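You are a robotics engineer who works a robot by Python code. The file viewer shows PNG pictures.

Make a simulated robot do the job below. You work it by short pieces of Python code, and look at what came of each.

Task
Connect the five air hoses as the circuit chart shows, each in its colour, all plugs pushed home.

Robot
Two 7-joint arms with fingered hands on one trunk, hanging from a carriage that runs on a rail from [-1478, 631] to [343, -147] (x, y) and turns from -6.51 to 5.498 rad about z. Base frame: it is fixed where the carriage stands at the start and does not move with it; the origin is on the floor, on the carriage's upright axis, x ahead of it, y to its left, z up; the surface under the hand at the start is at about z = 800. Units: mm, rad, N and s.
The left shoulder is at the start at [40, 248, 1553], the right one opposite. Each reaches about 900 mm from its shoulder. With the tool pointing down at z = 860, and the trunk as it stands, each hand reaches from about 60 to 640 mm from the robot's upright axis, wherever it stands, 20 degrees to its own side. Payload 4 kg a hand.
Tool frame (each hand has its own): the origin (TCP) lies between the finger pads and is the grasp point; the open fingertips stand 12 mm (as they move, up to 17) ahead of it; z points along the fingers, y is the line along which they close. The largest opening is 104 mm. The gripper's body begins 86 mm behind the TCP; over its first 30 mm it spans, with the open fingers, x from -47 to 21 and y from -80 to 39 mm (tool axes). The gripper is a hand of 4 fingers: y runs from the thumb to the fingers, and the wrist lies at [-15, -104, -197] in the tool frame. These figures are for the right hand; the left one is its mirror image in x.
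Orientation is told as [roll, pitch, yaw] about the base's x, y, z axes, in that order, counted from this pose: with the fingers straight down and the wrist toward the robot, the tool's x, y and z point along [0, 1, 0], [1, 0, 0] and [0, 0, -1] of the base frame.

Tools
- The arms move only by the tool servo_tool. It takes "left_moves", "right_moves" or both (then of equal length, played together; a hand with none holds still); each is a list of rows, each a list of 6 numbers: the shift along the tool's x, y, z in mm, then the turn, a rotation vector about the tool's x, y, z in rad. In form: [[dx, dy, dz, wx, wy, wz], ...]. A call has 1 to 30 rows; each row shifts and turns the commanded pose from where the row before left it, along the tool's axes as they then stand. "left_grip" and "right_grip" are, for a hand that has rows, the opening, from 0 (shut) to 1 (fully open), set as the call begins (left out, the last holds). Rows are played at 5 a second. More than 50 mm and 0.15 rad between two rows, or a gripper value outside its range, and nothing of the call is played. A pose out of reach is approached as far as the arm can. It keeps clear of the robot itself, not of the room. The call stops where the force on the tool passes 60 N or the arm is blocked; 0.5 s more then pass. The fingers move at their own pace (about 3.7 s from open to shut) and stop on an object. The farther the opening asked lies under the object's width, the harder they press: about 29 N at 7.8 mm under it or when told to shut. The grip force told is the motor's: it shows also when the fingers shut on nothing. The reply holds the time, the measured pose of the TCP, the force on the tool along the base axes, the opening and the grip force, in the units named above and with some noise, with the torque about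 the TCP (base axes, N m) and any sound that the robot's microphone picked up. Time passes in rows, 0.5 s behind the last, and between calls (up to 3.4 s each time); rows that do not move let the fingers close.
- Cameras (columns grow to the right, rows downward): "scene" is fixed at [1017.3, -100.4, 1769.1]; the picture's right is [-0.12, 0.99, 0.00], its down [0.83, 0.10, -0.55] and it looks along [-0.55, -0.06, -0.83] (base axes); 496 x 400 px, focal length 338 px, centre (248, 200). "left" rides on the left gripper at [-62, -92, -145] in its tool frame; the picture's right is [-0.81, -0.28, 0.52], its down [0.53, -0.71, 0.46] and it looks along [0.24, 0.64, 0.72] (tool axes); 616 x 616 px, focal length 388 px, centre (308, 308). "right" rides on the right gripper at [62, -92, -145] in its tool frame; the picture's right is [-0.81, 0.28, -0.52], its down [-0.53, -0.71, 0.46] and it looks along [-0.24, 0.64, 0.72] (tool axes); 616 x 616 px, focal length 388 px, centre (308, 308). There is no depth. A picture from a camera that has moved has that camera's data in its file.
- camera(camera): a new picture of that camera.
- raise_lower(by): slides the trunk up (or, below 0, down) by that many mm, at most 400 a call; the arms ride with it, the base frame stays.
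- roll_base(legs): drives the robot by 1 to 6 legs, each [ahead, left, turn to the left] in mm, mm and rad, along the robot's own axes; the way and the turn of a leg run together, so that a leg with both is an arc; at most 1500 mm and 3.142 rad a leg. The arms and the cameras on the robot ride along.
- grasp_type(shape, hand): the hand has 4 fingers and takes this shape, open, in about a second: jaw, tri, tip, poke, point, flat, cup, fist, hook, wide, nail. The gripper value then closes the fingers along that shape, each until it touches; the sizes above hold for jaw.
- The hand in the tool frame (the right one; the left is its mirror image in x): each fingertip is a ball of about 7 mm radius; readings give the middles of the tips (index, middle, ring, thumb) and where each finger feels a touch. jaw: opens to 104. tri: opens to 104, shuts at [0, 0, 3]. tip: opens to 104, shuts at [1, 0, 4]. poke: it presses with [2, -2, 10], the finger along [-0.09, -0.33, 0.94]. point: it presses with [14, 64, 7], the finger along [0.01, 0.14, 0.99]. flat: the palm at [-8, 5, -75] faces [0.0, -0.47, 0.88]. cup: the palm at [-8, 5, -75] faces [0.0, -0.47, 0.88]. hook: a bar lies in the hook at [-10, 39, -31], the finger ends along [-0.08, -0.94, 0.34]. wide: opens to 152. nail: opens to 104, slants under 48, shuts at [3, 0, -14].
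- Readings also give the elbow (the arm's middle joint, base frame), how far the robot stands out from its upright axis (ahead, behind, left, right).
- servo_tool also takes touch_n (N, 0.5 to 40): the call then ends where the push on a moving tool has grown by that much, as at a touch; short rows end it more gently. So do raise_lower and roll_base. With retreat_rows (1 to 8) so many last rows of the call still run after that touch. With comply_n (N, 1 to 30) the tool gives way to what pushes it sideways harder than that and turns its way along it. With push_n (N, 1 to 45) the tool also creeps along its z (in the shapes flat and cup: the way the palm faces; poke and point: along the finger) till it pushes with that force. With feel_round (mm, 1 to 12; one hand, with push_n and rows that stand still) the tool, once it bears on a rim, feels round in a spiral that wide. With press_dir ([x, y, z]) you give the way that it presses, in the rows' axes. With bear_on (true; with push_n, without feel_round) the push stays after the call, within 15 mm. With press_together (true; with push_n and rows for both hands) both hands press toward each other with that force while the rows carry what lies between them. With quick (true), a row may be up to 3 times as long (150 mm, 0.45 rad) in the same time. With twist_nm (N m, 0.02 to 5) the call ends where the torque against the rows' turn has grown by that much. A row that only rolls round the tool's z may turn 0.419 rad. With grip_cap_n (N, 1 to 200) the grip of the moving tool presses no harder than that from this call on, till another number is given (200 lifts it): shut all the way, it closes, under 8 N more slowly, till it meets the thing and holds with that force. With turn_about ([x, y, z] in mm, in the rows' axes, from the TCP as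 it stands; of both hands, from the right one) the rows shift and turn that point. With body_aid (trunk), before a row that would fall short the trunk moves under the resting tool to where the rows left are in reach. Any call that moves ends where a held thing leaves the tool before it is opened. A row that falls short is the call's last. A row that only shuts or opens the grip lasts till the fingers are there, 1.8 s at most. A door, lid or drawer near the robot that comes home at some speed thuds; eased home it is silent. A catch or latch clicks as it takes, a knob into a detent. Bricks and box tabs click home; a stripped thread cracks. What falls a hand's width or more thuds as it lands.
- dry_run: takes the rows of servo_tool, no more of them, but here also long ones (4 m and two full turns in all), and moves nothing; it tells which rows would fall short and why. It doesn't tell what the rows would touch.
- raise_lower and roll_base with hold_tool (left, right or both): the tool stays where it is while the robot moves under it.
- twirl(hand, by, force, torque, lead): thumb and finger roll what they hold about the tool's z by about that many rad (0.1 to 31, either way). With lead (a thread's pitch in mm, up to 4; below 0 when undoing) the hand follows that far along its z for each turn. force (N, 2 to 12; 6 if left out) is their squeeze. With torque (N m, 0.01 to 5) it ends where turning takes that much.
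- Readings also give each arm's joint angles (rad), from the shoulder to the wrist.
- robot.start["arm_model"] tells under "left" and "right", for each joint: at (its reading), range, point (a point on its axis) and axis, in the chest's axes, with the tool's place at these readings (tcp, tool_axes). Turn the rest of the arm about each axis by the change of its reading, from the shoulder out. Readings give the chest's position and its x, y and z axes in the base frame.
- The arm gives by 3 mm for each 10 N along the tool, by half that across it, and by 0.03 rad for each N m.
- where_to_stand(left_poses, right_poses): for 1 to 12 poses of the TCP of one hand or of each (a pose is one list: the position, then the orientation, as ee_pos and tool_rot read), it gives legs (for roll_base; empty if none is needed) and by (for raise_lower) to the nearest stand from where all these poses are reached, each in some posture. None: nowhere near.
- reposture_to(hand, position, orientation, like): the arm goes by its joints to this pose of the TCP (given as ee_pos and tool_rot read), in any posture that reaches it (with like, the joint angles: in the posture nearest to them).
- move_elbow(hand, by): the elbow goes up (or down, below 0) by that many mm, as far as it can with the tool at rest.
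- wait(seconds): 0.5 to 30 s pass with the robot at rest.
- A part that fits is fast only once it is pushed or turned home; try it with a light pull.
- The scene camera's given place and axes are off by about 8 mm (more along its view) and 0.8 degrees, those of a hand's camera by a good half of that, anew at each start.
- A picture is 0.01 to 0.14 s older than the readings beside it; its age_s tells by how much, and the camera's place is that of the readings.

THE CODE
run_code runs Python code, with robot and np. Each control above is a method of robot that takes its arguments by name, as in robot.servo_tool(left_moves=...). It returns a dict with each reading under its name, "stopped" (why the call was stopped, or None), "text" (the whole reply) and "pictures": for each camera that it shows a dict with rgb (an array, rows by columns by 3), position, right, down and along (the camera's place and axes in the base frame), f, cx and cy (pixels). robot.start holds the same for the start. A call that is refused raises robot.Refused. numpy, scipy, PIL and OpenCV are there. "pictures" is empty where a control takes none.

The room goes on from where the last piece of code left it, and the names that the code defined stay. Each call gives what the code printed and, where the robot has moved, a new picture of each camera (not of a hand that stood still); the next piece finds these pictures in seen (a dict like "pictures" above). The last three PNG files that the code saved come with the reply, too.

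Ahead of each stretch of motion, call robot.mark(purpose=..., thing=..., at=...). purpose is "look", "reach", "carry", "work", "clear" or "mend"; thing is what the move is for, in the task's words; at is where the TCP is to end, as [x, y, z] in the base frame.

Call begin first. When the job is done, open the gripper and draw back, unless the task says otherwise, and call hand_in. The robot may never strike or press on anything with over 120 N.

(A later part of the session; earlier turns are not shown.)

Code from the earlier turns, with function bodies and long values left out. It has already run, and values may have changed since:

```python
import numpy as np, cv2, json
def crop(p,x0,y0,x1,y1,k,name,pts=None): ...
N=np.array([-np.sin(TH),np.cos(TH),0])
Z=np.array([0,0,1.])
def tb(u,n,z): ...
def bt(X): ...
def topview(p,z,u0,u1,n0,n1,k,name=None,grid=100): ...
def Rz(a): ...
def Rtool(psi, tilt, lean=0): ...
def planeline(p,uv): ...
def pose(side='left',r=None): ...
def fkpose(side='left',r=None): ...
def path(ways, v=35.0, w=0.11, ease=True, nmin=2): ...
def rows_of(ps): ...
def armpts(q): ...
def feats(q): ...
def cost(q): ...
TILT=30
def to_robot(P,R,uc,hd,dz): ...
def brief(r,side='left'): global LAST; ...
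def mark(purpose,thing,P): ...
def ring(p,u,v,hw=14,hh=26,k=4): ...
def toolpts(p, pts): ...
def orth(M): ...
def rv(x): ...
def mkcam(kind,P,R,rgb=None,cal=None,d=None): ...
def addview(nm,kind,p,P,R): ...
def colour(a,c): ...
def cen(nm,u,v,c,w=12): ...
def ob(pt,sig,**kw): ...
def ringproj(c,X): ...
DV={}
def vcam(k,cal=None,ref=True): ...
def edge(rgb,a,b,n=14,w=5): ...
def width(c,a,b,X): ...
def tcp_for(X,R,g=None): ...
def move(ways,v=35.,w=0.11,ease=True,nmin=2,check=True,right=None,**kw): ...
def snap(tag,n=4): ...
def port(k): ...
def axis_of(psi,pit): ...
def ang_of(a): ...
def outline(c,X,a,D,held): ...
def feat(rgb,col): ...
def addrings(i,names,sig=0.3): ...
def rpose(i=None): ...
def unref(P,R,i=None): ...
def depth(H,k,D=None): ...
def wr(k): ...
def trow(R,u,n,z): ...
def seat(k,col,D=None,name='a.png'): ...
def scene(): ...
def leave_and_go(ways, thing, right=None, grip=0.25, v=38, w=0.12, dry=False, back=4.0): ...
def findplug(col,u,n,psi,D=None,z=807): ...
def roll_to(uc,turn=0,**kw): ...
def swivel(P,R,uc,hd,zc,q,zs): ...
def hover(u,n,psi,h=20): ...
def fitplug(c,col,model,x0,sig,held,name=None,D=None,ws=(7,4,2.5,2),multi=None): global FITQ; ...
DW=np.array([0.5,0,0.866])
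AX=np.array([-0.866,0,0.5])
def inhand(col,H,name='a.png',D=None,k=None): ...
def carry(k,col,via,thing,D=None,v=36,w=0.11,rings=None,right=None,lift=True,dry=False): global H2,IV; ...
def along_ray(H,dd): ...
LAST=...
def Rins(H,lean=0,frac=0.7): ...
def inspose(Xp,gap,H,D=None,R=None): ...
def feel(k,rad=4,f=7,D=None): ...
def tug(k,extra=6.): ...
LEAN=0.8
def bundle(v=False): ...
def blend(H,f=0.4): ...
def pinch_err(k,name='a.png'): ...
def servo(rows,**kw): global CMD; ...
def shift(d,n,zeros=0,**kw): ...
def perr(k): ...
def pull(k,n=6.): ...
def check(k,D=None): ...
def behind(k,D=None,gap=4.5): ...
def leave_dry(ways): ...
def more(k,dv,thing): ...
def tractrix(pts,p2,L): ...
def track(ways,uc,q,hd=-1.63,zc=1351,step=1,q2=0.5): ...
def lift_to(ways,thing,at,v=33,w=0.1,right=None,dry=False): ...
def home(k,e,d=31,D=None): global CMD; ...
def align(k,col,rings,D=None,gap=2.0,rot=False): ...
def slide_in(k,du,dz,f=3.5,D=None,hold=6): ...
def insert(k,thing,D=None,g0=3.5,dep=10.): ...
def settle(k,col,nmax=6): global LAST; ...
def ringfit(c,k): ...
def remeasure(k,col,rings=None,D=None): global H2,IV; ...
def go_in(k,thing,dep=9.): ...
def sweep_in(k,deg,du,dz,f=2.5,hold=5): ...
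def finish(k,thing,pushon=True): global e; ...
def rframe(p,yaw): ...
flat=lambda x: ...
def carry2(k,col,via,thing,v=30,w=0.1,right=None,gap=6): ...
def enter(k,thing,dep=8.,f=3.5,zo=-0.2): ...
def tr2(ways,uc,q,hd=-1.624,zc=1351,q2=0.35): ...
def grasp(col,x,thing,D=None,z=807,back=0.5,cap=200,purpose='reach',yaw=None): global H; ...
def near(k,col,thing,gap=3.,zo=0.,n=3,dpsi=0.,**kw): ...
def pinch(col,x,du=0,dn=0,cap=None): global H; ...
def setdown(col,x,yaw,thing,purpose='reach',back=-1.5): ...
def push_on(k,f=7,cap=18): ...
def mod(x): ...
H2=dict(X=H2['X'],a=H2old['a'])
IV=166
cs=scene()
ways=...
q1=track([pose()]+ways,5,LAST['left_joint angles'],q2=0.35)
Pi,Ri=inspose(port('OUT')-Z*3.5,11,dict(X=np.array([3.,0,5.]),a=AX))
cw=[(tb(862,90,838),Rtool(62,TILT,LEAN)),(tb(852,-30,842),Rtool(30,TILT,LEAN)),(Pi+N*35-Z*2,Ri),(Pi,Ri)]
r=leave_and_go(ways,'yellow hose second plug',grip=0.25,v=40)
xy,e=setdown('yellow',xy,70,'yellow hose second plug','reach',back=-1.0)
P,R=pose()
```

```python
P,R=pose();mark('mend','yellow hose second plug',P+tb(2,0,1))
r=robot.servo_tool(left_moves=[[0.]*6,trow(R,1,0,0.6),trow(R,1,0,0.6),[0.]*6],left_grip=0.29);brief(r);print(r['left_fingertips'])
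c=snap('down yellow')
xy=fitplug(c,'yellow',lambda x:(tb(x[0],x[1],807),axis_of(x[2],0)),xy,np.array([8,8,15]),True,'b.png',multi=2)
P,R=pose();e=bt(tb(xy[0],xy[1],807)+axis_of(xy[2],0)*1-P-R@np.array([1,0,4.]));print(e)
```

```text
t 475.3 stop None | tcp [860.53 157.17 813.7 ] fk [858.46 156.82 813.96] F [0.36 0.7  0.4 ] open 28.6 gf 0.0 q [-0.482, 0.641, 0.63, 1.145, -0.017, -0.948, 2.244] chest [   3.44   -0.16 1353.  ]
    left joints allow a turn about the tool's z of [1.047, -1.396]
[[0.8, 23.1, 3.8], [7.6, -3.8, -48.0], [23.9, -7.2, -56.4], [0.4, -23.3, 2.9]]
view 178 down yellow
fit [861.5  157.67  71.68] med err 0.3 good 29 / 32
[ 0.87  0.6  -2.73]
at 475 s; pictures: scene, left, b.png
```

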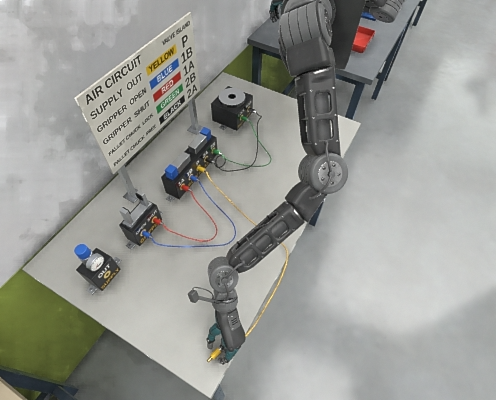

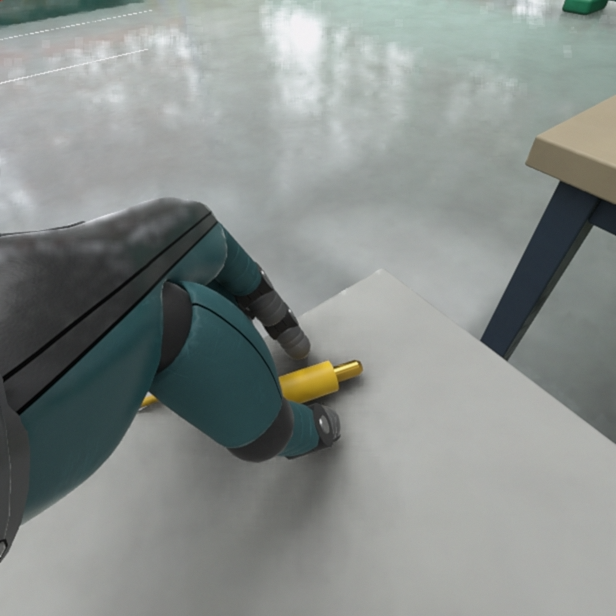

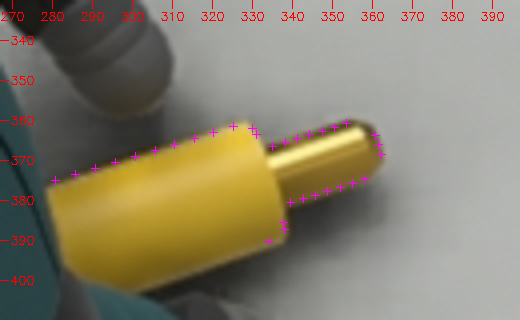

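```python
P,R=pose();mark('reach','yellow hose second plug',P+tb(0.5,0.3,-3))
r=robot.servo_tool(left_moves=[trow(R,0.5,0.3,-3.2),trow(R,0,0,-0.9),trow(R,0,0,-0.4)]+[[0]*6]*5,left_grip=0.0,grip_cap_n=17);brief(r);print(r['left_fingertips'])
c=snap('gripped yellow')
y=fitplug(c,'yellow',lambda x:(tb(x[0],x[1],807),axis_of(x[2],0)),xy,np.array([5,5,12]),True,'a.png',multi=2)
P,R=pose();H=dict(X=R.T@(tb(y[0],y[1],807)-P),a=R.T@axis_of(y[2],0));print(H,'depth',H['X']@DW)
```

```text
t 477.1 stop None | tcp [860.73 155.95 812.7 ] fk [859.84 157.09 812.26] F [ 0.64 -0.49  3.8 ] open 8.4 gf 17.3 q [-0.475, 0.641, 0.627, 1.133, -0.023, -0.939, 2.246] chest [   3.79   -0.23 1353.1 ]
    left_mean force [0.21, -0.63, 4.18]
    left_touch [[0.1, 7.4, 5.3], None, None, [0.3, -8.1, 3.5]]
    right_mean force [0.22, 0.09, -0.11]
    left joints allow a turn about the tool's z of [1.047, -1.396]
[[-0.8, 10.5, 4.0], [8.0, -3.0, -54.2], [25.3, -7.1, -61.3], [-0.3, -11.9, 2.8]]
view 179 gripped yellow
fit [860.02 156.78  68.63] med err 0.63 good 25 / 32
{'X': array([3.68, 0.58, 4.45]), 'a': array([-0.87, -0.02,  0.5 ])} depth 5.694492152153558
at 477 s; pictures: scene, left, a.png
```

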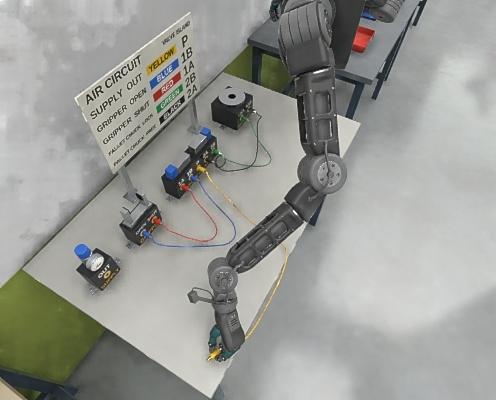

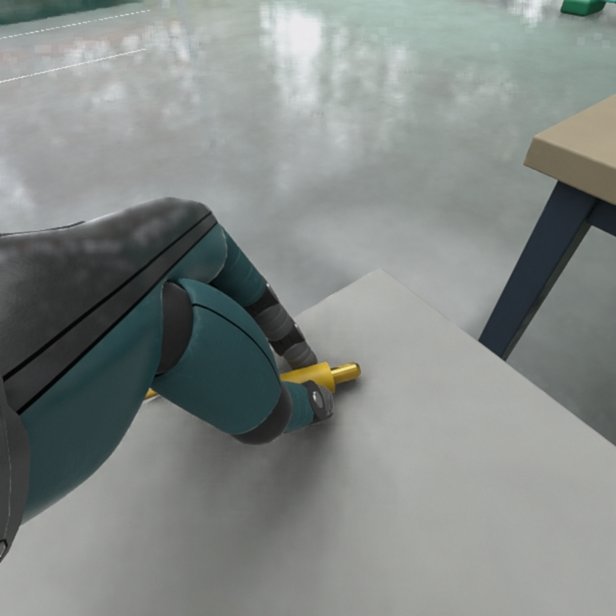

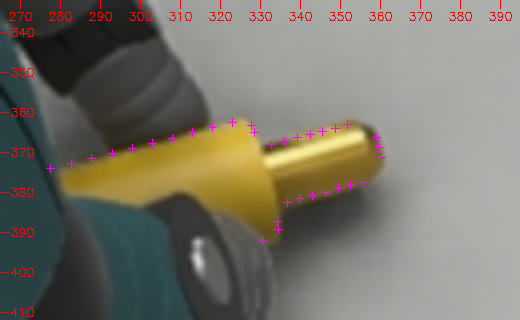

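```python
k='OUT';col='yellow';thing='yellow hose plug to SUPPLY OUT'
P,R=pose()
Pi,Ri=inspose(port(k)-Z*4,12,dict(X=H['X']+DW*0.2-np.array([0,0.8,0]),a=np.array([-.875,0.0,.484])))
cw=[(P+tb(0,-6,30),R),(tb(862,90,868),Rtool(56,TILT,LEAN)),(tb(866,-30,858),Rtool(32,TILT,LEAN)),(tb(868,-135,840),Rtool(10,TILT,LEAN)),(Pi+N*14-Z*3,Ri),(Pi,Ri)]
r=lift_to(cw,thing,Pi,v=22,w=0.08)
print(r['left_fingertips'])
cs=scene();topview(cs,805,-60,960,-300,220,1.2,'top.png',100)
if not r['stopped']:
    settle(k,col);remeasure(k,col)
```

```text
22 rows every row is in reach

t 482.0 stop None | tcp [ 841.3 -178.9  844.9] fk [ 840.76 -179.95  844.38] F [0.64 1.04 0.1 ] open 8.3 gf 7.8 q [-0.168, 1.002, -0.065, 1.107, 0.656, -0.377, 1.382] chest [   3.31   -0.11 1352.8 ]
    left_touch [[-0.7, 6.6, 4.3], None, None, [-1.0, -8.6, 4.3]]
    left joints allow a turn about the tool's z of [1.047, -1.396]
[ 508.82  137.42 1172.7 ]
[[-0.8, 10.5, 4.0], [8.3, -1.6, -59.2], [24.6, -4.4, -66.2], [-1.1, -13.1, 2.5]]
view 180 w
482.6 [-21.53   1.05  17.63] 8.1 [-1.1, -13.1, 2.5]
view 181 w
483.1 [-21.57   1.03  17.62] 7.4 [-1.1, -13.1, 2.5]
view 182 pre OUT
ring offset [-0.5   1.75] pose fix [ 0.54 -0.44  0.55]
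fit [ 0.21 -0.14  1.94  3.24  0.02] med err 0.13 good 28 / 32
plug psi,pitch [3.  1.4] tip [ 842.95 -207.13  840.82]
port [ 843.51 -219.62  843.87] tip-port [-0.57 12.49 -3.05]
{'X': array([ 3.42, -0.5 ,  4.44]), 'a': array([-0.88,  0.06,  0.47])}
at 483 s; pictures: scene, left, top.png, a.png
```

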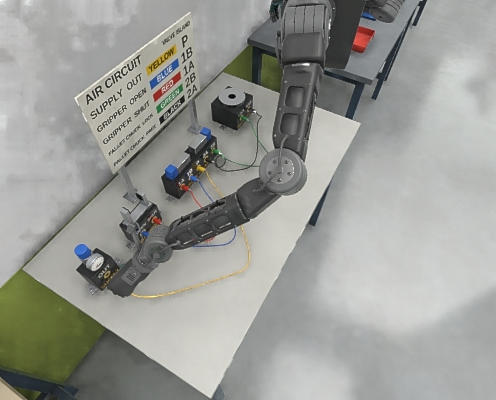

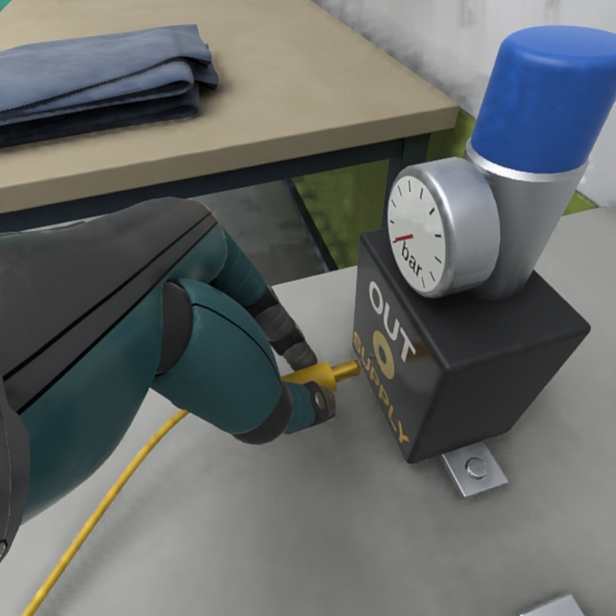

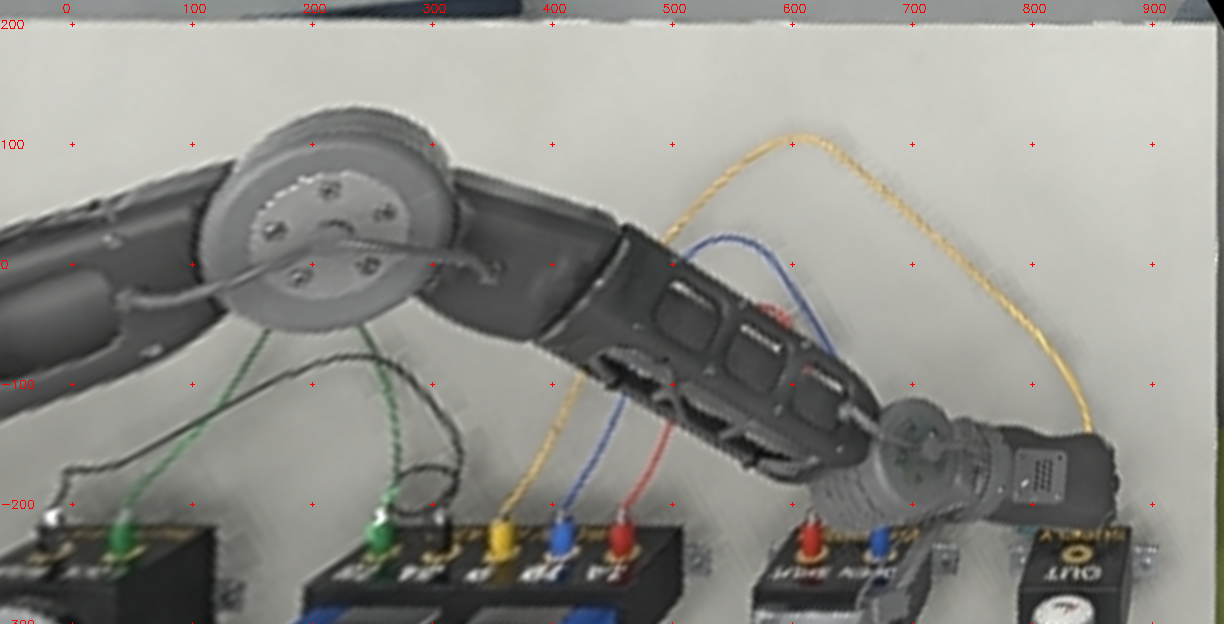

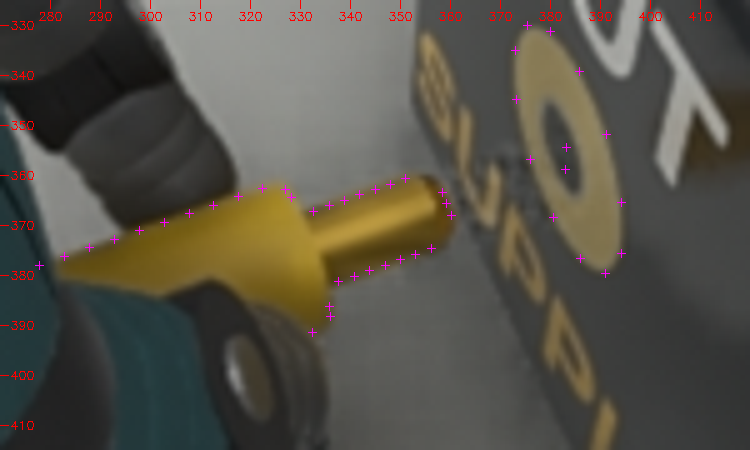

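```python
near(k,col,thing,gap=3.2,zo=0.0,n=4)
```

```text
before [-0.57 12.49 -3.05]
t 484.4 stop None | tcp [ 842.13 -189.74  848.  ] fk [ 841.03 -188.73  847.17] F [ 0.56 -0.3  -0.3 ] open 8.5 gf 8.6 q [-0.14, 0.995, -0.072, 1.105, 0.646, -0.396, 1.381] chest [   3.35   -0.2  1352.8 ]
    left_touch [[0.4, 7.2, 5.0], None, None, [0.3, -8.9, 4.3]]
    left joints allow a turn about the tool's z of [1.047, -1.396]
[[-0.8, 10.5, 4.0], [8.3, -1.6, -59.2], [24.6, -4.4, -66.2], [0.6, -13.3, 3.3]]
view 183 pre OUT
ring offset [ 1.75 -0.75] pose fix [-0.02  0.91 -0.2 ]
fit [-0.52 -0.61  1.76 -0.63  0.1 ] med err 0.21 good 27 / 32
plug psi,pitch [-0.8  1.3] tip [ 840.96 -215.57  843.36]
port [ 843.51 -219.62  843.87] tip-port [-2.56  4.05 -0.51]
{'X': array([ 3.82, -0.73,  3.66]), 'a': array([-0.88, -0.01,  0.47])}
now [-2.56  4.05 -0.51]
at 485 s; pictures: scene, left, a.png
```

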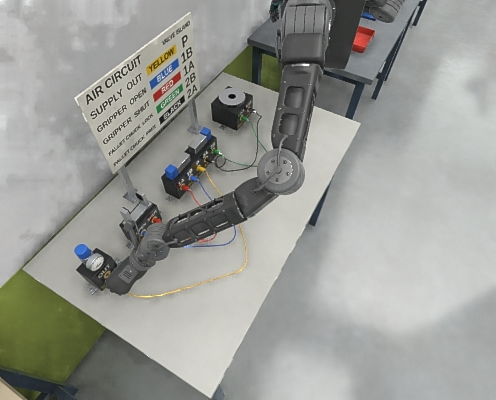

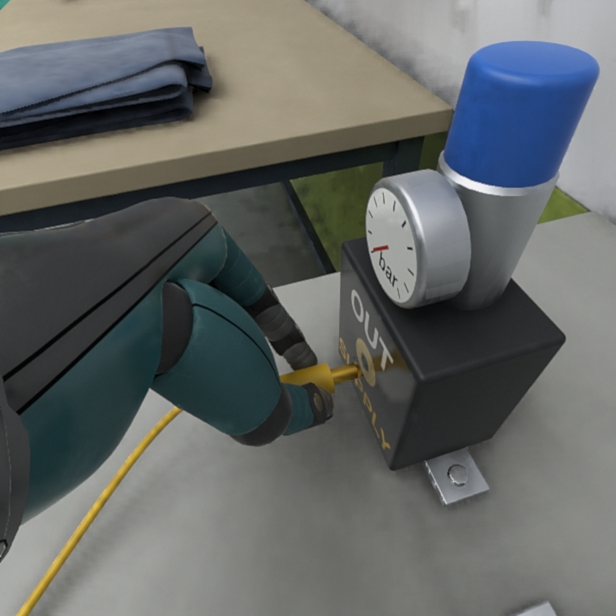

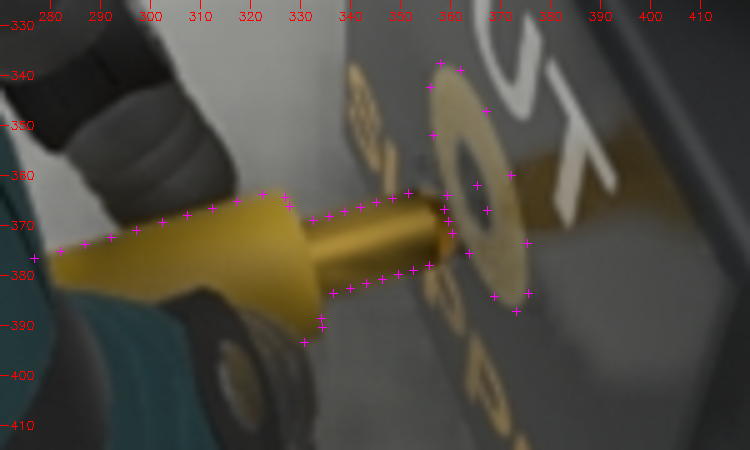

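```python
P,R=pose();mark('carry',thing,P+tb(2,-2,0.7))
r=shift(tb(2.0,-2.0,0.7),2,touch_n=3);print(r['left_fingertips'])
remeasure(k,col)
```

```text
t 485.2 stop None | tcp [ 843.76 -189.48  849.8 ] fk [ 842.15 -189.91  848.28] F [ 1.1  -0.29  0.  ] open 8.5 gf 7.3 q [-0.133, 0.997, -0.077, 1.101, 0.653, -0.396, 1.375] chest [   3.35   -0.2  1352.8 ]
    left_touch [[0.5, 7.2, 4.7], None, None, [0.1, -7.9, 4.0]]
    left joints allow a turn about the tool's z of [1.047, -1.396]
[[-0.8, 10.5, 4.0], [8.3, -1.6, -59.2], [24.6, -4.4, -66.2], [0.6, -13.3, 3.3]]
view 184 pre OUT
ring offset [-0.25 -1.75] pose fix [-0.64  0.09 -0.57]
fit [-0.43 -0.35  1.53 -0.38  0.03] med err 0.18 good 27 / 32
plug psi,pitch [-0.5  1. ] tip [ 842.28 -216.22  844.42]
port [ 843.51 -219.62  843.87] tip-port [-1.23  3.4   0.55]
{'X': array([ 3.87, -0.55,  3.93]), 'a': array([-0.88, -0.01,  0.48])}
at 485 s; pictures: scene, a.png
```

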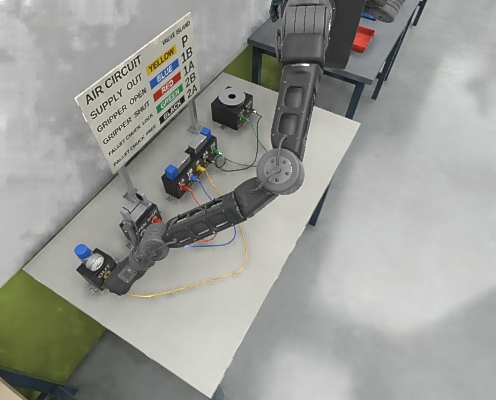

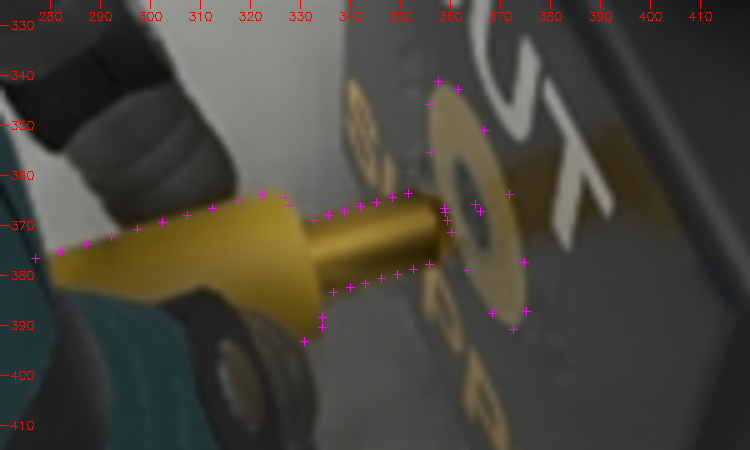

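```python
P,R=pose();mark('work',thing,P+tb(0.7,-11,-0.3))
r=servo([trow(R,0.7,-1.1,-0.3)]+[trow(R,0,-1.75,0)]*6,touch_n=3.5);d=depth(H2,k);print('depth',d,r['left_fingertips'])
c=snap('in '+k);crop(c,280,330,410,410,5,'c.png')
```

```text
t 487.2 stop stopped in row 7 (left hand): the force on the tool changed by as much as was asked; the commanded pose now lies on the row's line, as far along as the tool got | tcp [ 845.33 -196.97  846.4 ] fk [ 843.87 -196.69  847.88] F [-0.64  2.77  0.7 ] open 8.4 gf 13.9 q [-0.093, 0.986, -0.094, 1.08, 0.653, -0.405, 1.358] chest [   3.28    0.21 1352.8 ]
    left_touch [[0.0, 6.8, 3.5], None, None, [-0.3, -8.7, 3.8]]
    left joints allow a turn about the tool's z of [0.349, -1.396]
    stopped in row 7 (left hand) the force on the tool changed by as much as was asked; the commanded pose now lies on the row's line, as far along as the tool got
depth [ 0.34 -4.08 -2.85] [[-0.8, 10.5, 4.0], [8.3, -1.6, -59.2], [24.6, -4.4, -66.2], [0.6, -13.3, 3.3]]
view 185 in OUT
at 487 s; pictures: scene, left, c.png
```

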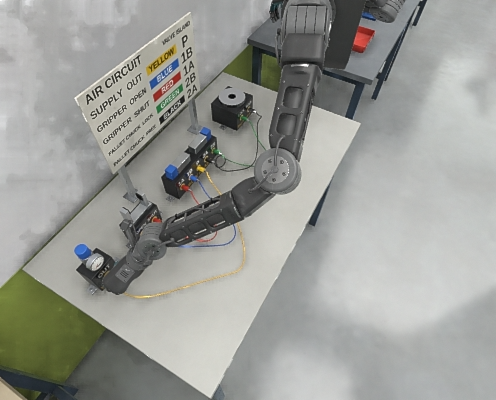

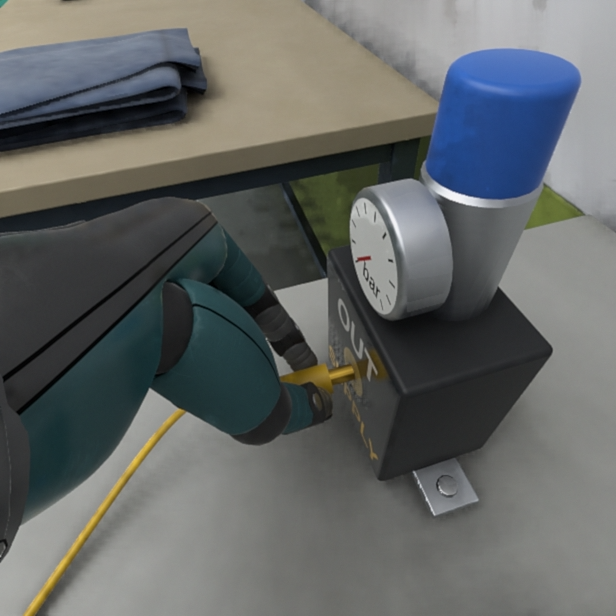

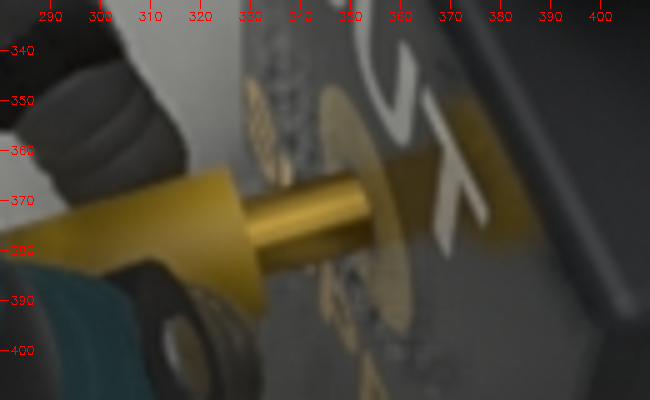

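```python
P,R=pose();mark('work',thing,P+tb(0,-8,0))
r=shift(tb(-0.5,-12.5,0.0),6,touch_n=7.5,grip_cap_n=19);d=depth(H2,k);print('depth',d);wr(k)
c=snap('stop '+k);crop(c,280,330,410,410,5,'c.png')
```

```text
t 488.8 stop stopped in row 6 (left hand): the force on the tool changed by as much as was asked; the commanded pose now lies on the row's line, as far along as the tool got | tcp [ 845.35 -198.81  848.3 ] fk [ 846.06 -200.01  848.08] F [-0.41  5.04  0.  ] open 7.7 gf 19.3 q [-0.084, 0.981, -0.091, 1.082, 0.634, -0.422, 1.361] chest [   5.04   -1.11 1352.1 ]
    left_touch [[-0.5, 7.3, 4.5], None, None, [0.1, -8.3, 4.5]]
    left joints allow a turn about the tool's z of [0.349, -1.396]
    stopped in row 6 (left hand) the force on the tool changed by as much as was asked; the commanded pose now lies on the row's line, as far along as the tool got
depth [ 0.45 -5.87 -1.25]
F [-0.41  5.04  0.  ] M at hole (Nmm) [13. -8. 50.] tips [-1.7, 10.4, 3.0] [0.4, -11.4, 2.5]
view 186 stop OUT
at 489 s; pictures: scene, c.png
```

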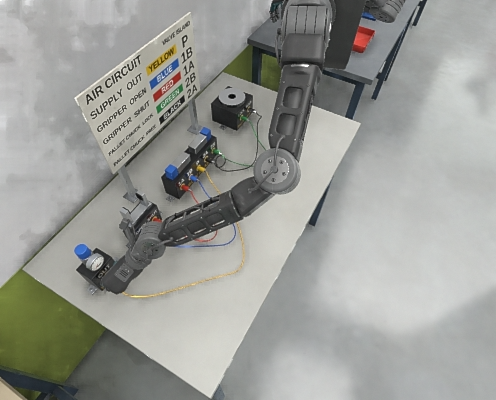

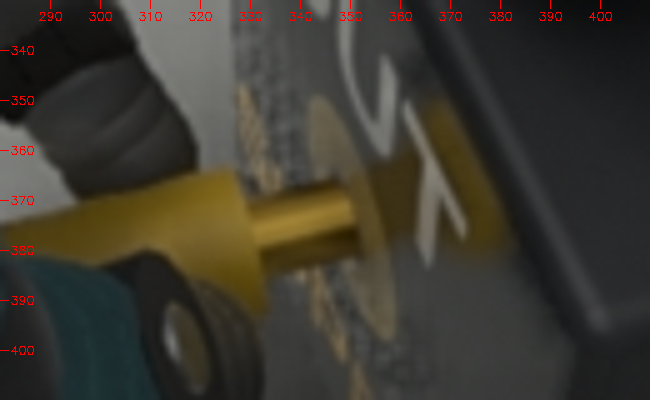

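```python
P,R=pose();mark('work',thing,P+tb(-1,-6,0))
C=port(k)-N*3;Q=Rz(np.radians(2.5));P2=C+Q@(P-C)-N*2
rows=rows_of(path([(P,R),(P2,Q@R)],ease=False,nmin=4))+[[0.]*6]*7
r=robot.servo_tool(left_moves=rows,push_n=10,press_dir=[float(v) for v in R.T@(Rz(np.radians(-2))@(-N))]);brief(r);d=depth(H2,k);print('depth',d);wr(k)
c=snap('stop '+k);crop(c,280,330,410,410,5,'c.png')
```

```text
t 491.2 stop None | tcp [ 844.06 -200.88  848.6 ] fk [ 843.89 -203.15  847.35] F [-2.26 10.13  3.4 ] open 7.8 gf 19.2 q [-0.08, 0.942, -0.049, 1.103, 0.531, -0.475, 1.429] chest [   5.12   -0.53 1352.1 ]
    left_mean force [1.97, 9.0, 2.71]
    left_touch [[-0.3, 7.2, 5.2], None, None, [-0.9, -8.0, 4.5]]
    right_mean force [0.05, 0.15, 0.05]
    left joints allow a turn about the tool's z of [1.047, -1.396]
depth [ 0.25 -7.95 -0.98]
F [-1.72  9.05  2.71] M at hole (Nmm) [ 79. -18.  16.] tips [-1.3, 10.9, 3.8] [-0.3, -12.9, 3.2]
view 187 stop OUT
at 491 s; pictures: scene, left, c.png
```

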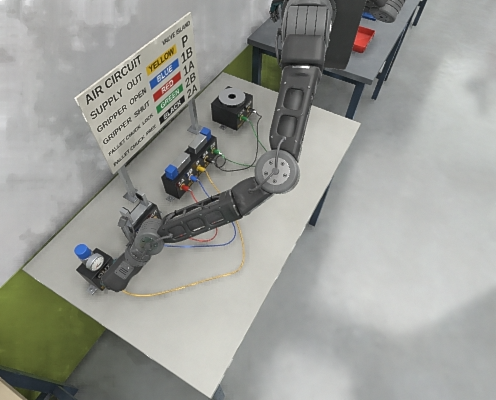

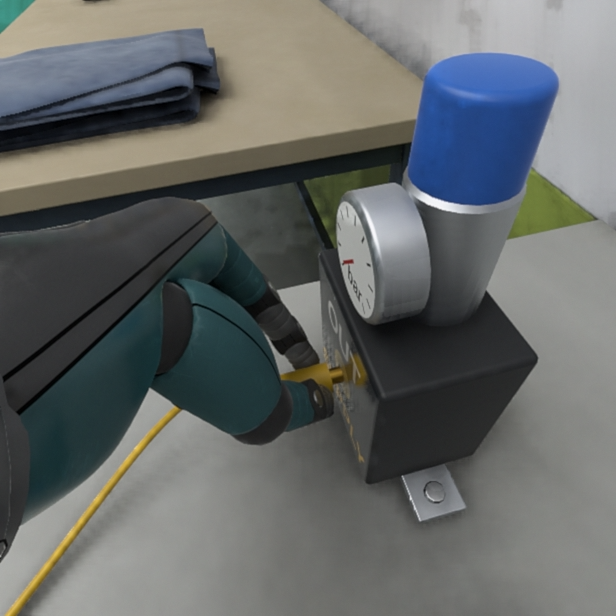

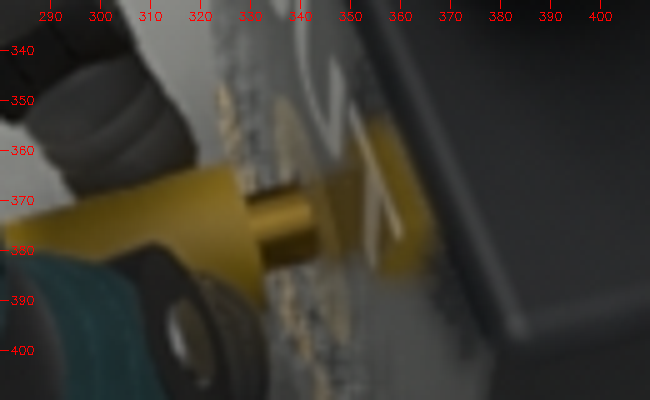

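```python
P,R=pose();mark('work',thing,P+tb(-0.5,-2.5,0.5))
r=robot.servo_tool(left_moves=[trow(R,-0.25,-0.7,0.45)]*3+[[0.]*6]*3,push_n=10,press_dir=[float(v) for v in R.T@(-N)]);brief(r);d=depth(H2,k);print('depth',d);wr(k)
c=snap('stop '+k);crop(c,280,330,410,410,5,'c.png')
```

```text
t 492.8 stop None | tcp [ 844.07 -202.94  849.6 ] fk [ 843.83 -205.07  849.13] F [-0.09  8.88  1.2 ] open 7.9 gf 18.9 q [-0.077, 0.941, -0.047, 1.107, 0.527, -0.482, 1.431] chest [   5.12   -0.53 1352.1 ]
    left_mean force [3.79, 9.05, 0.93]
    left_touch [[-1.1, 6.6, 3.6], None, None, [-0.2, -7.4, 3.8]]
    right_mean force [0.23, -0.15, -0.22]
    left joints allow a turn about the tool's z of [1.047, -1.396]
depth [  0.28 -10.    -0.03]
F [-0.07  9.81  0.93] M at hole (Nmm) [18.  0. 17.] tips [-1.3, 10.9, 3.8] [-0.3, -12.9, 3.2]
view 188 stop OUT
at 493 s; pictures: scene, c.png
```

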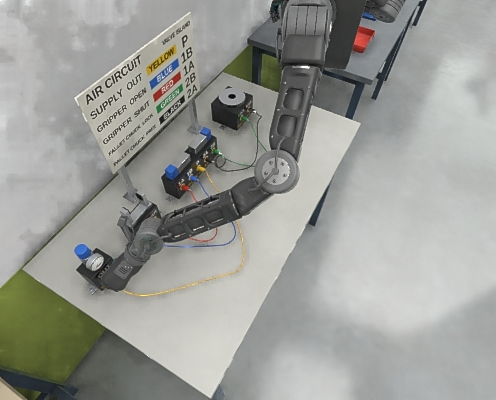

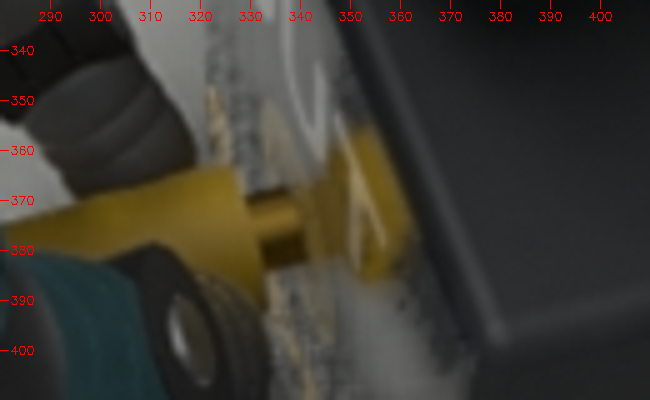

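```python
DV[IV]=np.zeros(6)
mark('work',thing,port(k)+tb(0,34,3))
e=behind(k,gap=5.4)
```

```text
t 497.0 stop None | tcp [ 841.36 -178.77  845.7 ] fk [ 841.04 -179.3   846.04] F [ 0.13 -0.05 -0.1 ] open 21.1 gf 0.1 q [-0.192, 0.984, -0.026, 1.119, 0.635, -0.365, 1.393] chest [   4.63   -0.41 1353.3 ]
    left joints allow a turn about the tool's z of [1.047, -1.571]
view 189 behind OUT
pinch - port [-2.45 39.06 -1.17]
at 497 s; pictures: scene, left, a.png
```

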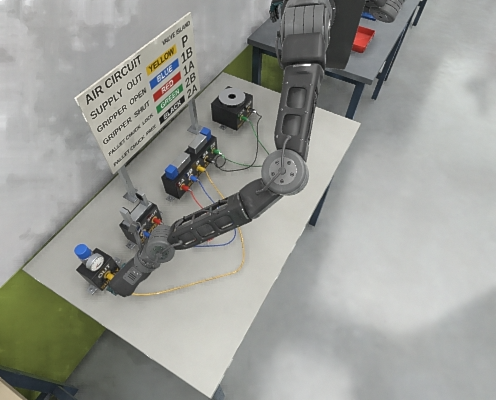

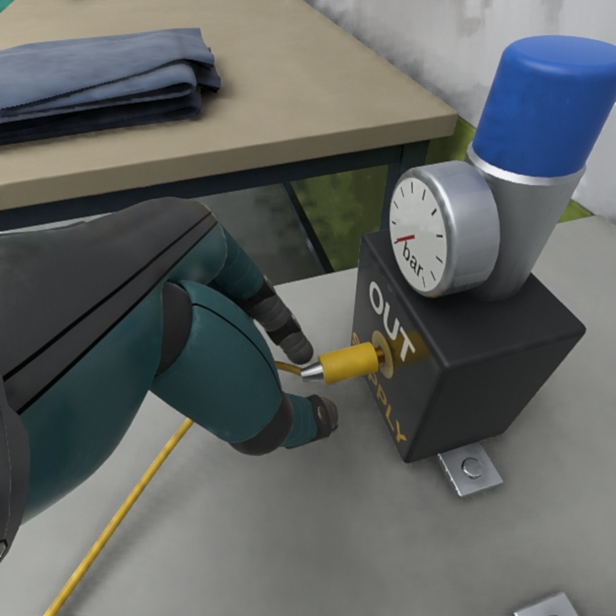

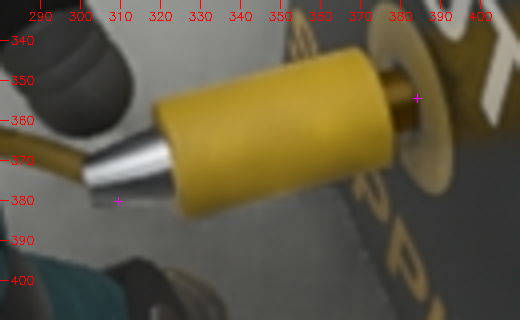

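```python
r=home(k,e)
if 'snap' in str(r.get('heard')):
    mark('work',thing,port(k)+tb(0,19,3));check(k)
```

```text
t 500.6 stop stopped in row 15 (left hand): the force on the tool changed by as much as was asked; the commanded pose now lies on the row's line, as far along as the tool got | tcp [ 847.12 -182.83  846.  ] fk [ 846.54 -180.35  846.71] F [-2.67 15.93  5.5 ] open 0.2 gf 29.1 q [-0.129, 0.972, -0.042, 1.096, 0.606, -0.431, 1.381] chest [   3.9     3.08 1353.6 ]
    left_touch [[-1.2, 2.9, 4.9], None, None, [2.0, -4.6, 3.5]]
    left joints allow a turn about the tool's z of [0.349, -1.396]
    stopped in row 15 (left hand) the force on the tool changed by as much as was asked; the commanded pose now lies on the row's line, as far along as the tool got
F [-2.67 15.93  5.5 ] M at hole (Nmm) [227. -23. 299.] tips [-1.1, 5.9, 5.3] [3.0, -8.8, 2.6]
view 190 home OUT
at 501 s; pictures: scene, left, b.png
```

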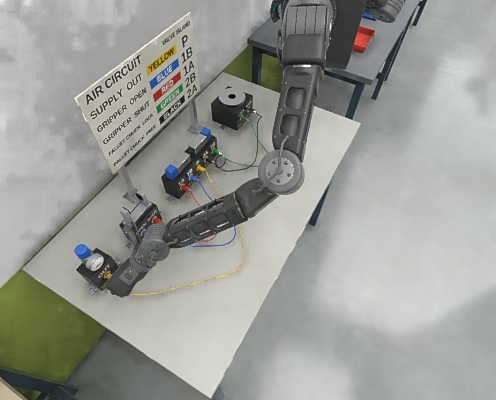

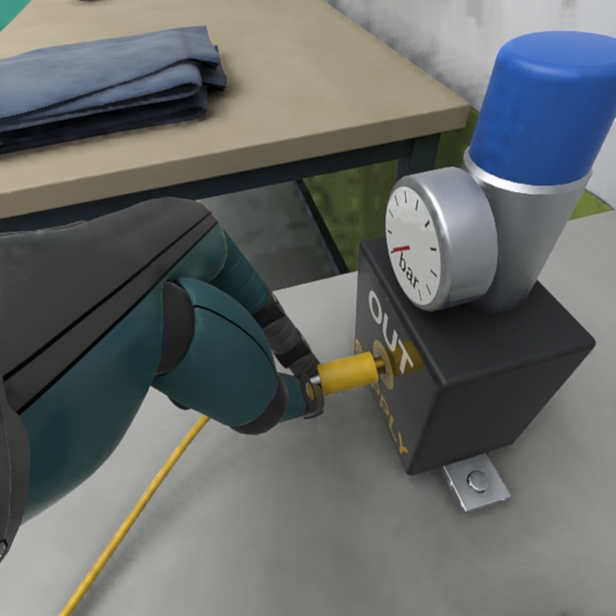

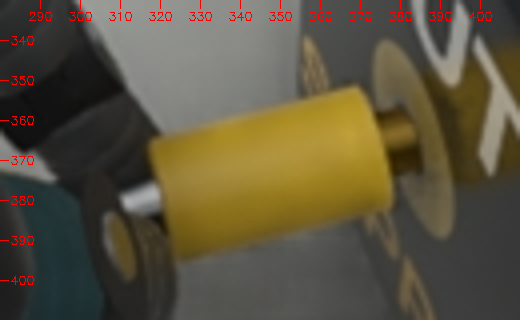

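```python
P,R=pose();mark('work',thing,P+tb(-3,-2,1))
r=shift(tb(-3.2,-2,2.6),3,3);wr(k);perr(k)
c=snap('home '+k);crop(c,280,330,410,410,5,'b.png')
```

```text
t 502.0 stop None | tcp [ 844.36 -180.2   847.6 ] fk [ 844.51 -180.81  848.02] F [ 1.07 14.05  0.5 ] open 0.2 gf 29.0 q [-0.138, 0.972, -0.035, 1.112, 0.597, -0.443, 1.391] chest [   4.3     2.92 1353.6 ]
    left_mean force [6.35, 11.88, 1.08]
    left_touch [[-2.1, 3.4, 5.5], None, None, [2.2, -2.8, 3.9]]
    right_mean force [0.23, -0.08, -0.12]
    left joints allow a turn about the tool's z of [1.047, -1.396]
F [ 1.17 13.42  1.08] M at hole (Nmm) [ 60.  62. 109.] tips [-0.3, 7.1, 5.2] [2.9, -7.7, 3.3]
pinch - port [ 0.58 37.76  0.65]
view 191 home OUT
at 502 s; pictures: scene, b.png
```

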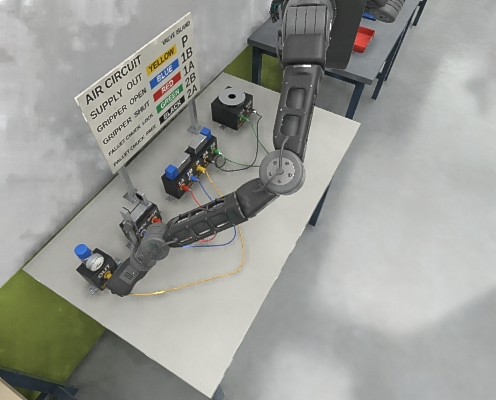

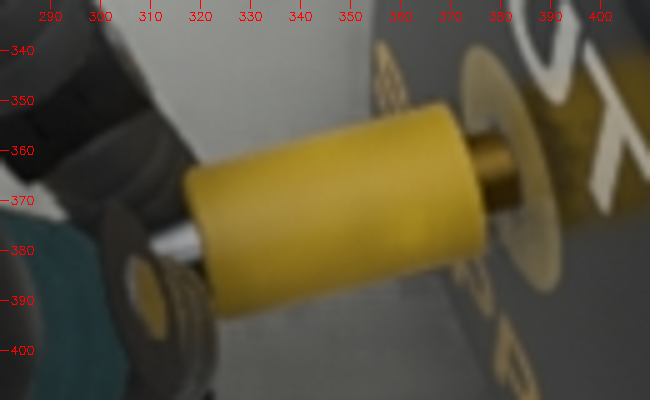

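```python
P,R=pose();mark('work',thing,P+tb(0,-5,0))
r=shift(tb(-1.2,-11,2.3),4,2,touch_n=25);wr(k);perr(k)
c=snap('home '+k);crop(c,280,330,410,410,5,'b.png')
if 'snap' in str(r.get('heard')):
    mark('work',thing,port(k)+tb(0,19,3));check(k)
```

```text
t 503.4 stop None | tcp [ 844.54 -184.69  848.3 ] fk [ 844.37 -184.73  847.57] F [ 2.69 28.33  1.9 ] open 0.2 gf 28.7 q [-0.122, 0.96, -0.03, 1.122, 0.564, -0.478, 1.403] chest [   5.74    3.11 1352.1 ]
    left_mean force [12.66, 24.05, 1.93]
    left_touch [[-2.8, 5.6, 5.3], None, None, [3.2, -1.5, 3.9]]
    right_mean force [-0.22, -0.09, 0.29]
    left joints allow a turn about the tool's z of [1.047, -1.396]
F [ 2.19 27.09  1.93] M at hole (Nmm) [100.   4. 220.] tips [-1.5, 9.2, 5.2] [3.5, -5.8, 2.2]
pinch - port [ 0.77 33.31  1.33]
view 192 home OUT
at 503 s; pictures: scene, b.png
```

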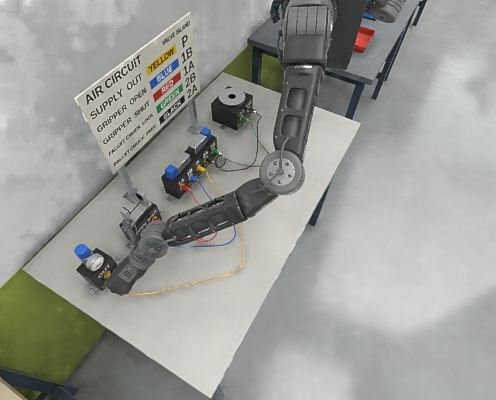

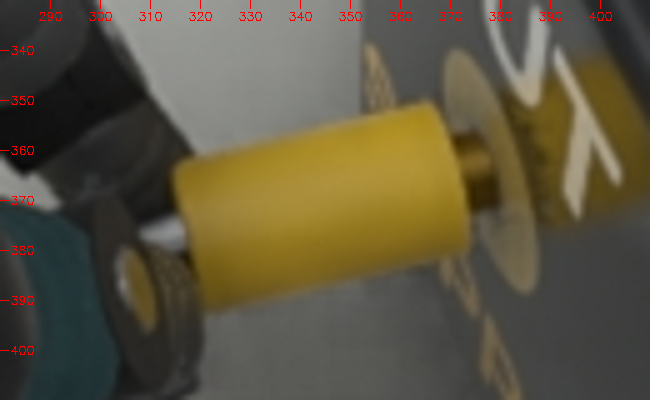

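```python
P,R=pose();mark('work',thing,P+tb(-1,-4,0))
r=shift(tb(-3.0,-6,1.4),3,2,touch_n=20);wr(k);perr(k)
c=snap('home '+k);crop(c,280,330,410,410,5,'b.png')
if 'snap' in str(r.get('heard')):
    mark('work',thing,port(k)+tb(0,19,3));check(k)
```

```text
t 504.6 stop None | tcp [ 844.46 -188.32  850.3 ] fk [ 844.64 -188.57  848.97] F [ 1.6  30.37  3.2 ] open 0.2 gf 28.7 q [-0.106, 0.955, -0.033, 1.121, 0.552, -0.492, 1.405] chest [   5.68    3.51 1352.1 ]
    left_mean force [13.34, 27.41, 2.28]
    left_touch [[-1.8, 6.4, 5.8], None, None, [3.1, -2.4, 3.0]]
    right_mean force [-0.07, -0.21, -0.06]
    left joints allow a turn about the tool's z of [1.047, -1.396]
    heard snap
F [ 1.5  30.45  2.28] M at hole (Nmm) [ 10. -27. 324.] tips [-1.5, 9.2, 5.2] [3.5, -5.8, 2.2]
pinch - port [ 0.69 29.7   3.32]
view 193 home OUT
t 507.1 stop None | tcp [ 841.62 -198.99  851.6 ] fk [ 841.09 -200.89  851.36] F [ 0.67 -0.04 -0.1 ] open 22.2 gf 0.1 q [-0.11, 0.953, -0.033, 1.119, 0.579, -0.456, 1.384] chest [   4.86   -1.19 1353.2 ]
    left joints allow a turn about the tool's z of [1.047, -1.396]
pinch - port [-2.17 18.92  4.68]
t 509.6 stop None | tcp [ 842.12 -199.64  848.1 ] fk [ 841.58 -200.27  846.47] F [ 1.32 -8.68  0.  ] open 6.9 gf 28.9 q [-0.105, 0.949, -0.04, 1.1, 0.592, -0.435, 1.37] chest [   4.42   -1.7  1352.3 ]
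    left_mean force [-2.15, -8.48, -0.24]
    left_touch [[-0.9, 7.7, 2.6], None, None, [-0.8, -6.9, 1.4]]
    right_mean force [0.33, -0.06, -0.32]
    left joints allow a turn about the tool's z of [1.047, -1.396]
F [ 1.35 -8.64 -0.24] M at hole (Nmm) [-15. -14. -12.] tips [-0.9, 11.4, 3.7] [-1.1, -12.3, 1.6]
view 194 pull OUT
at 510 s; pictures: scene, right, left, b.png, a.png
```

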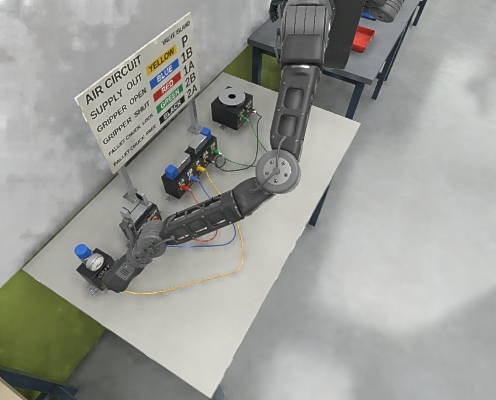

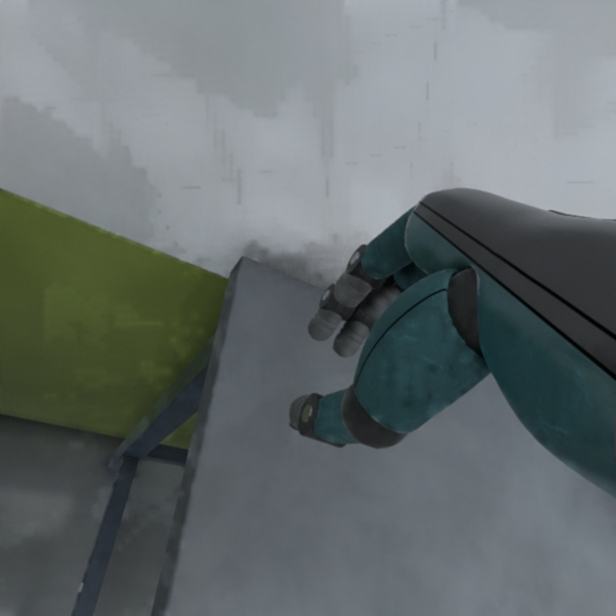

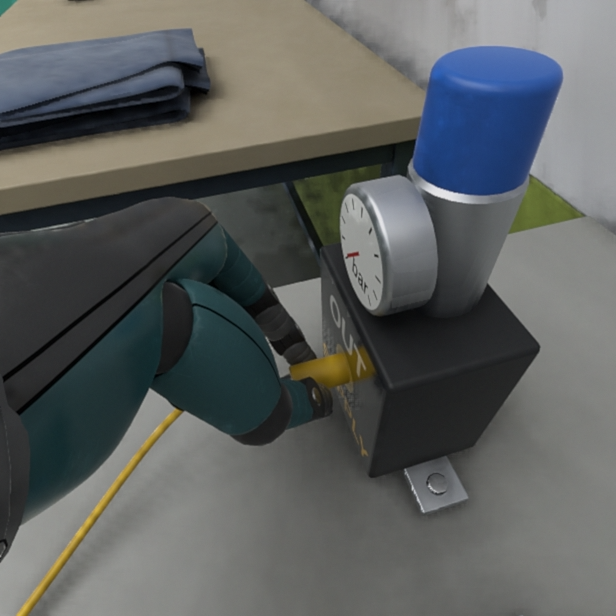

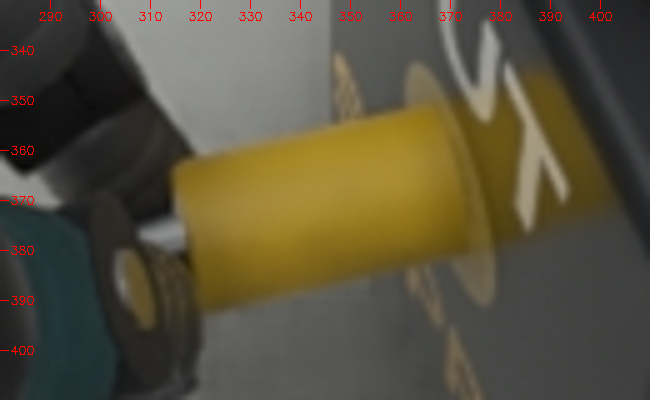

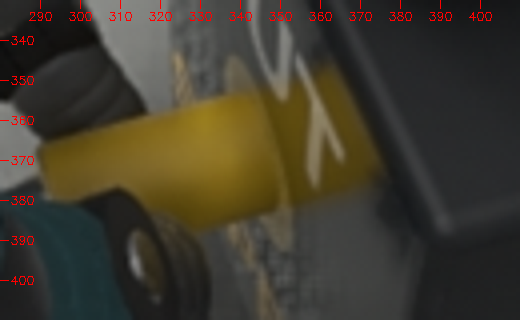

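```python
P,R=pose();P0=P+N*1.0
ways=[(P0,R),(P0+tb(0,14,32),R),(tb(810,-70,945),Rtool(14,TILT,LEAN)),(tb(740,70,990),Rtool(40,TILT,LEAN))]
track(ways,5,LAST['left_joint angles'],q2=0.7)
rows=[trow(R,0,-2,0)]*2+[[0.]*6]*3+rows_of(path(ways,30,0.09))
d=robot.dry_run(left_moves=rows);print(len(rows),d['text'].split('left fingertips')[0])
if 'every row is in reach' in d['text']:
    mark('clear','yellow hose plug',ways[-1][0])
    r=robot.servo_tool(left_moves=rows,left_grip=1.0);brief(r);print(r['right_opening'])
    cs=scene();topview(cs,805,-60,960,-300,220,1.3,'top.png',100)
    crop(cs,60,0,300,300,4,'a.png')
```

```text
max step 0.17  min margin 0.18  min|q6| 0.46 err 0.0 [-0.97  0.4   0.95  2.09  0.27 -1.08  1.79]
19 every row is in reach

t 513.9 stop None | tcp [738.42  67.82 990.1 ] fk [738.24  68.61 989.93] F [-0.21  0.24 -0.6 ] open 103.6 gf 0.0 q [-0.855, 0.342, 0.958, 2.089, 0.236, -1.122, 1.682] chest [   4.33   -0.22 1353.8 ]
    left joints allow a turn about the tool's z of [0.873, -1.745]
31.9
at 514 s; pictures: scene, left, top.png, a.png
```

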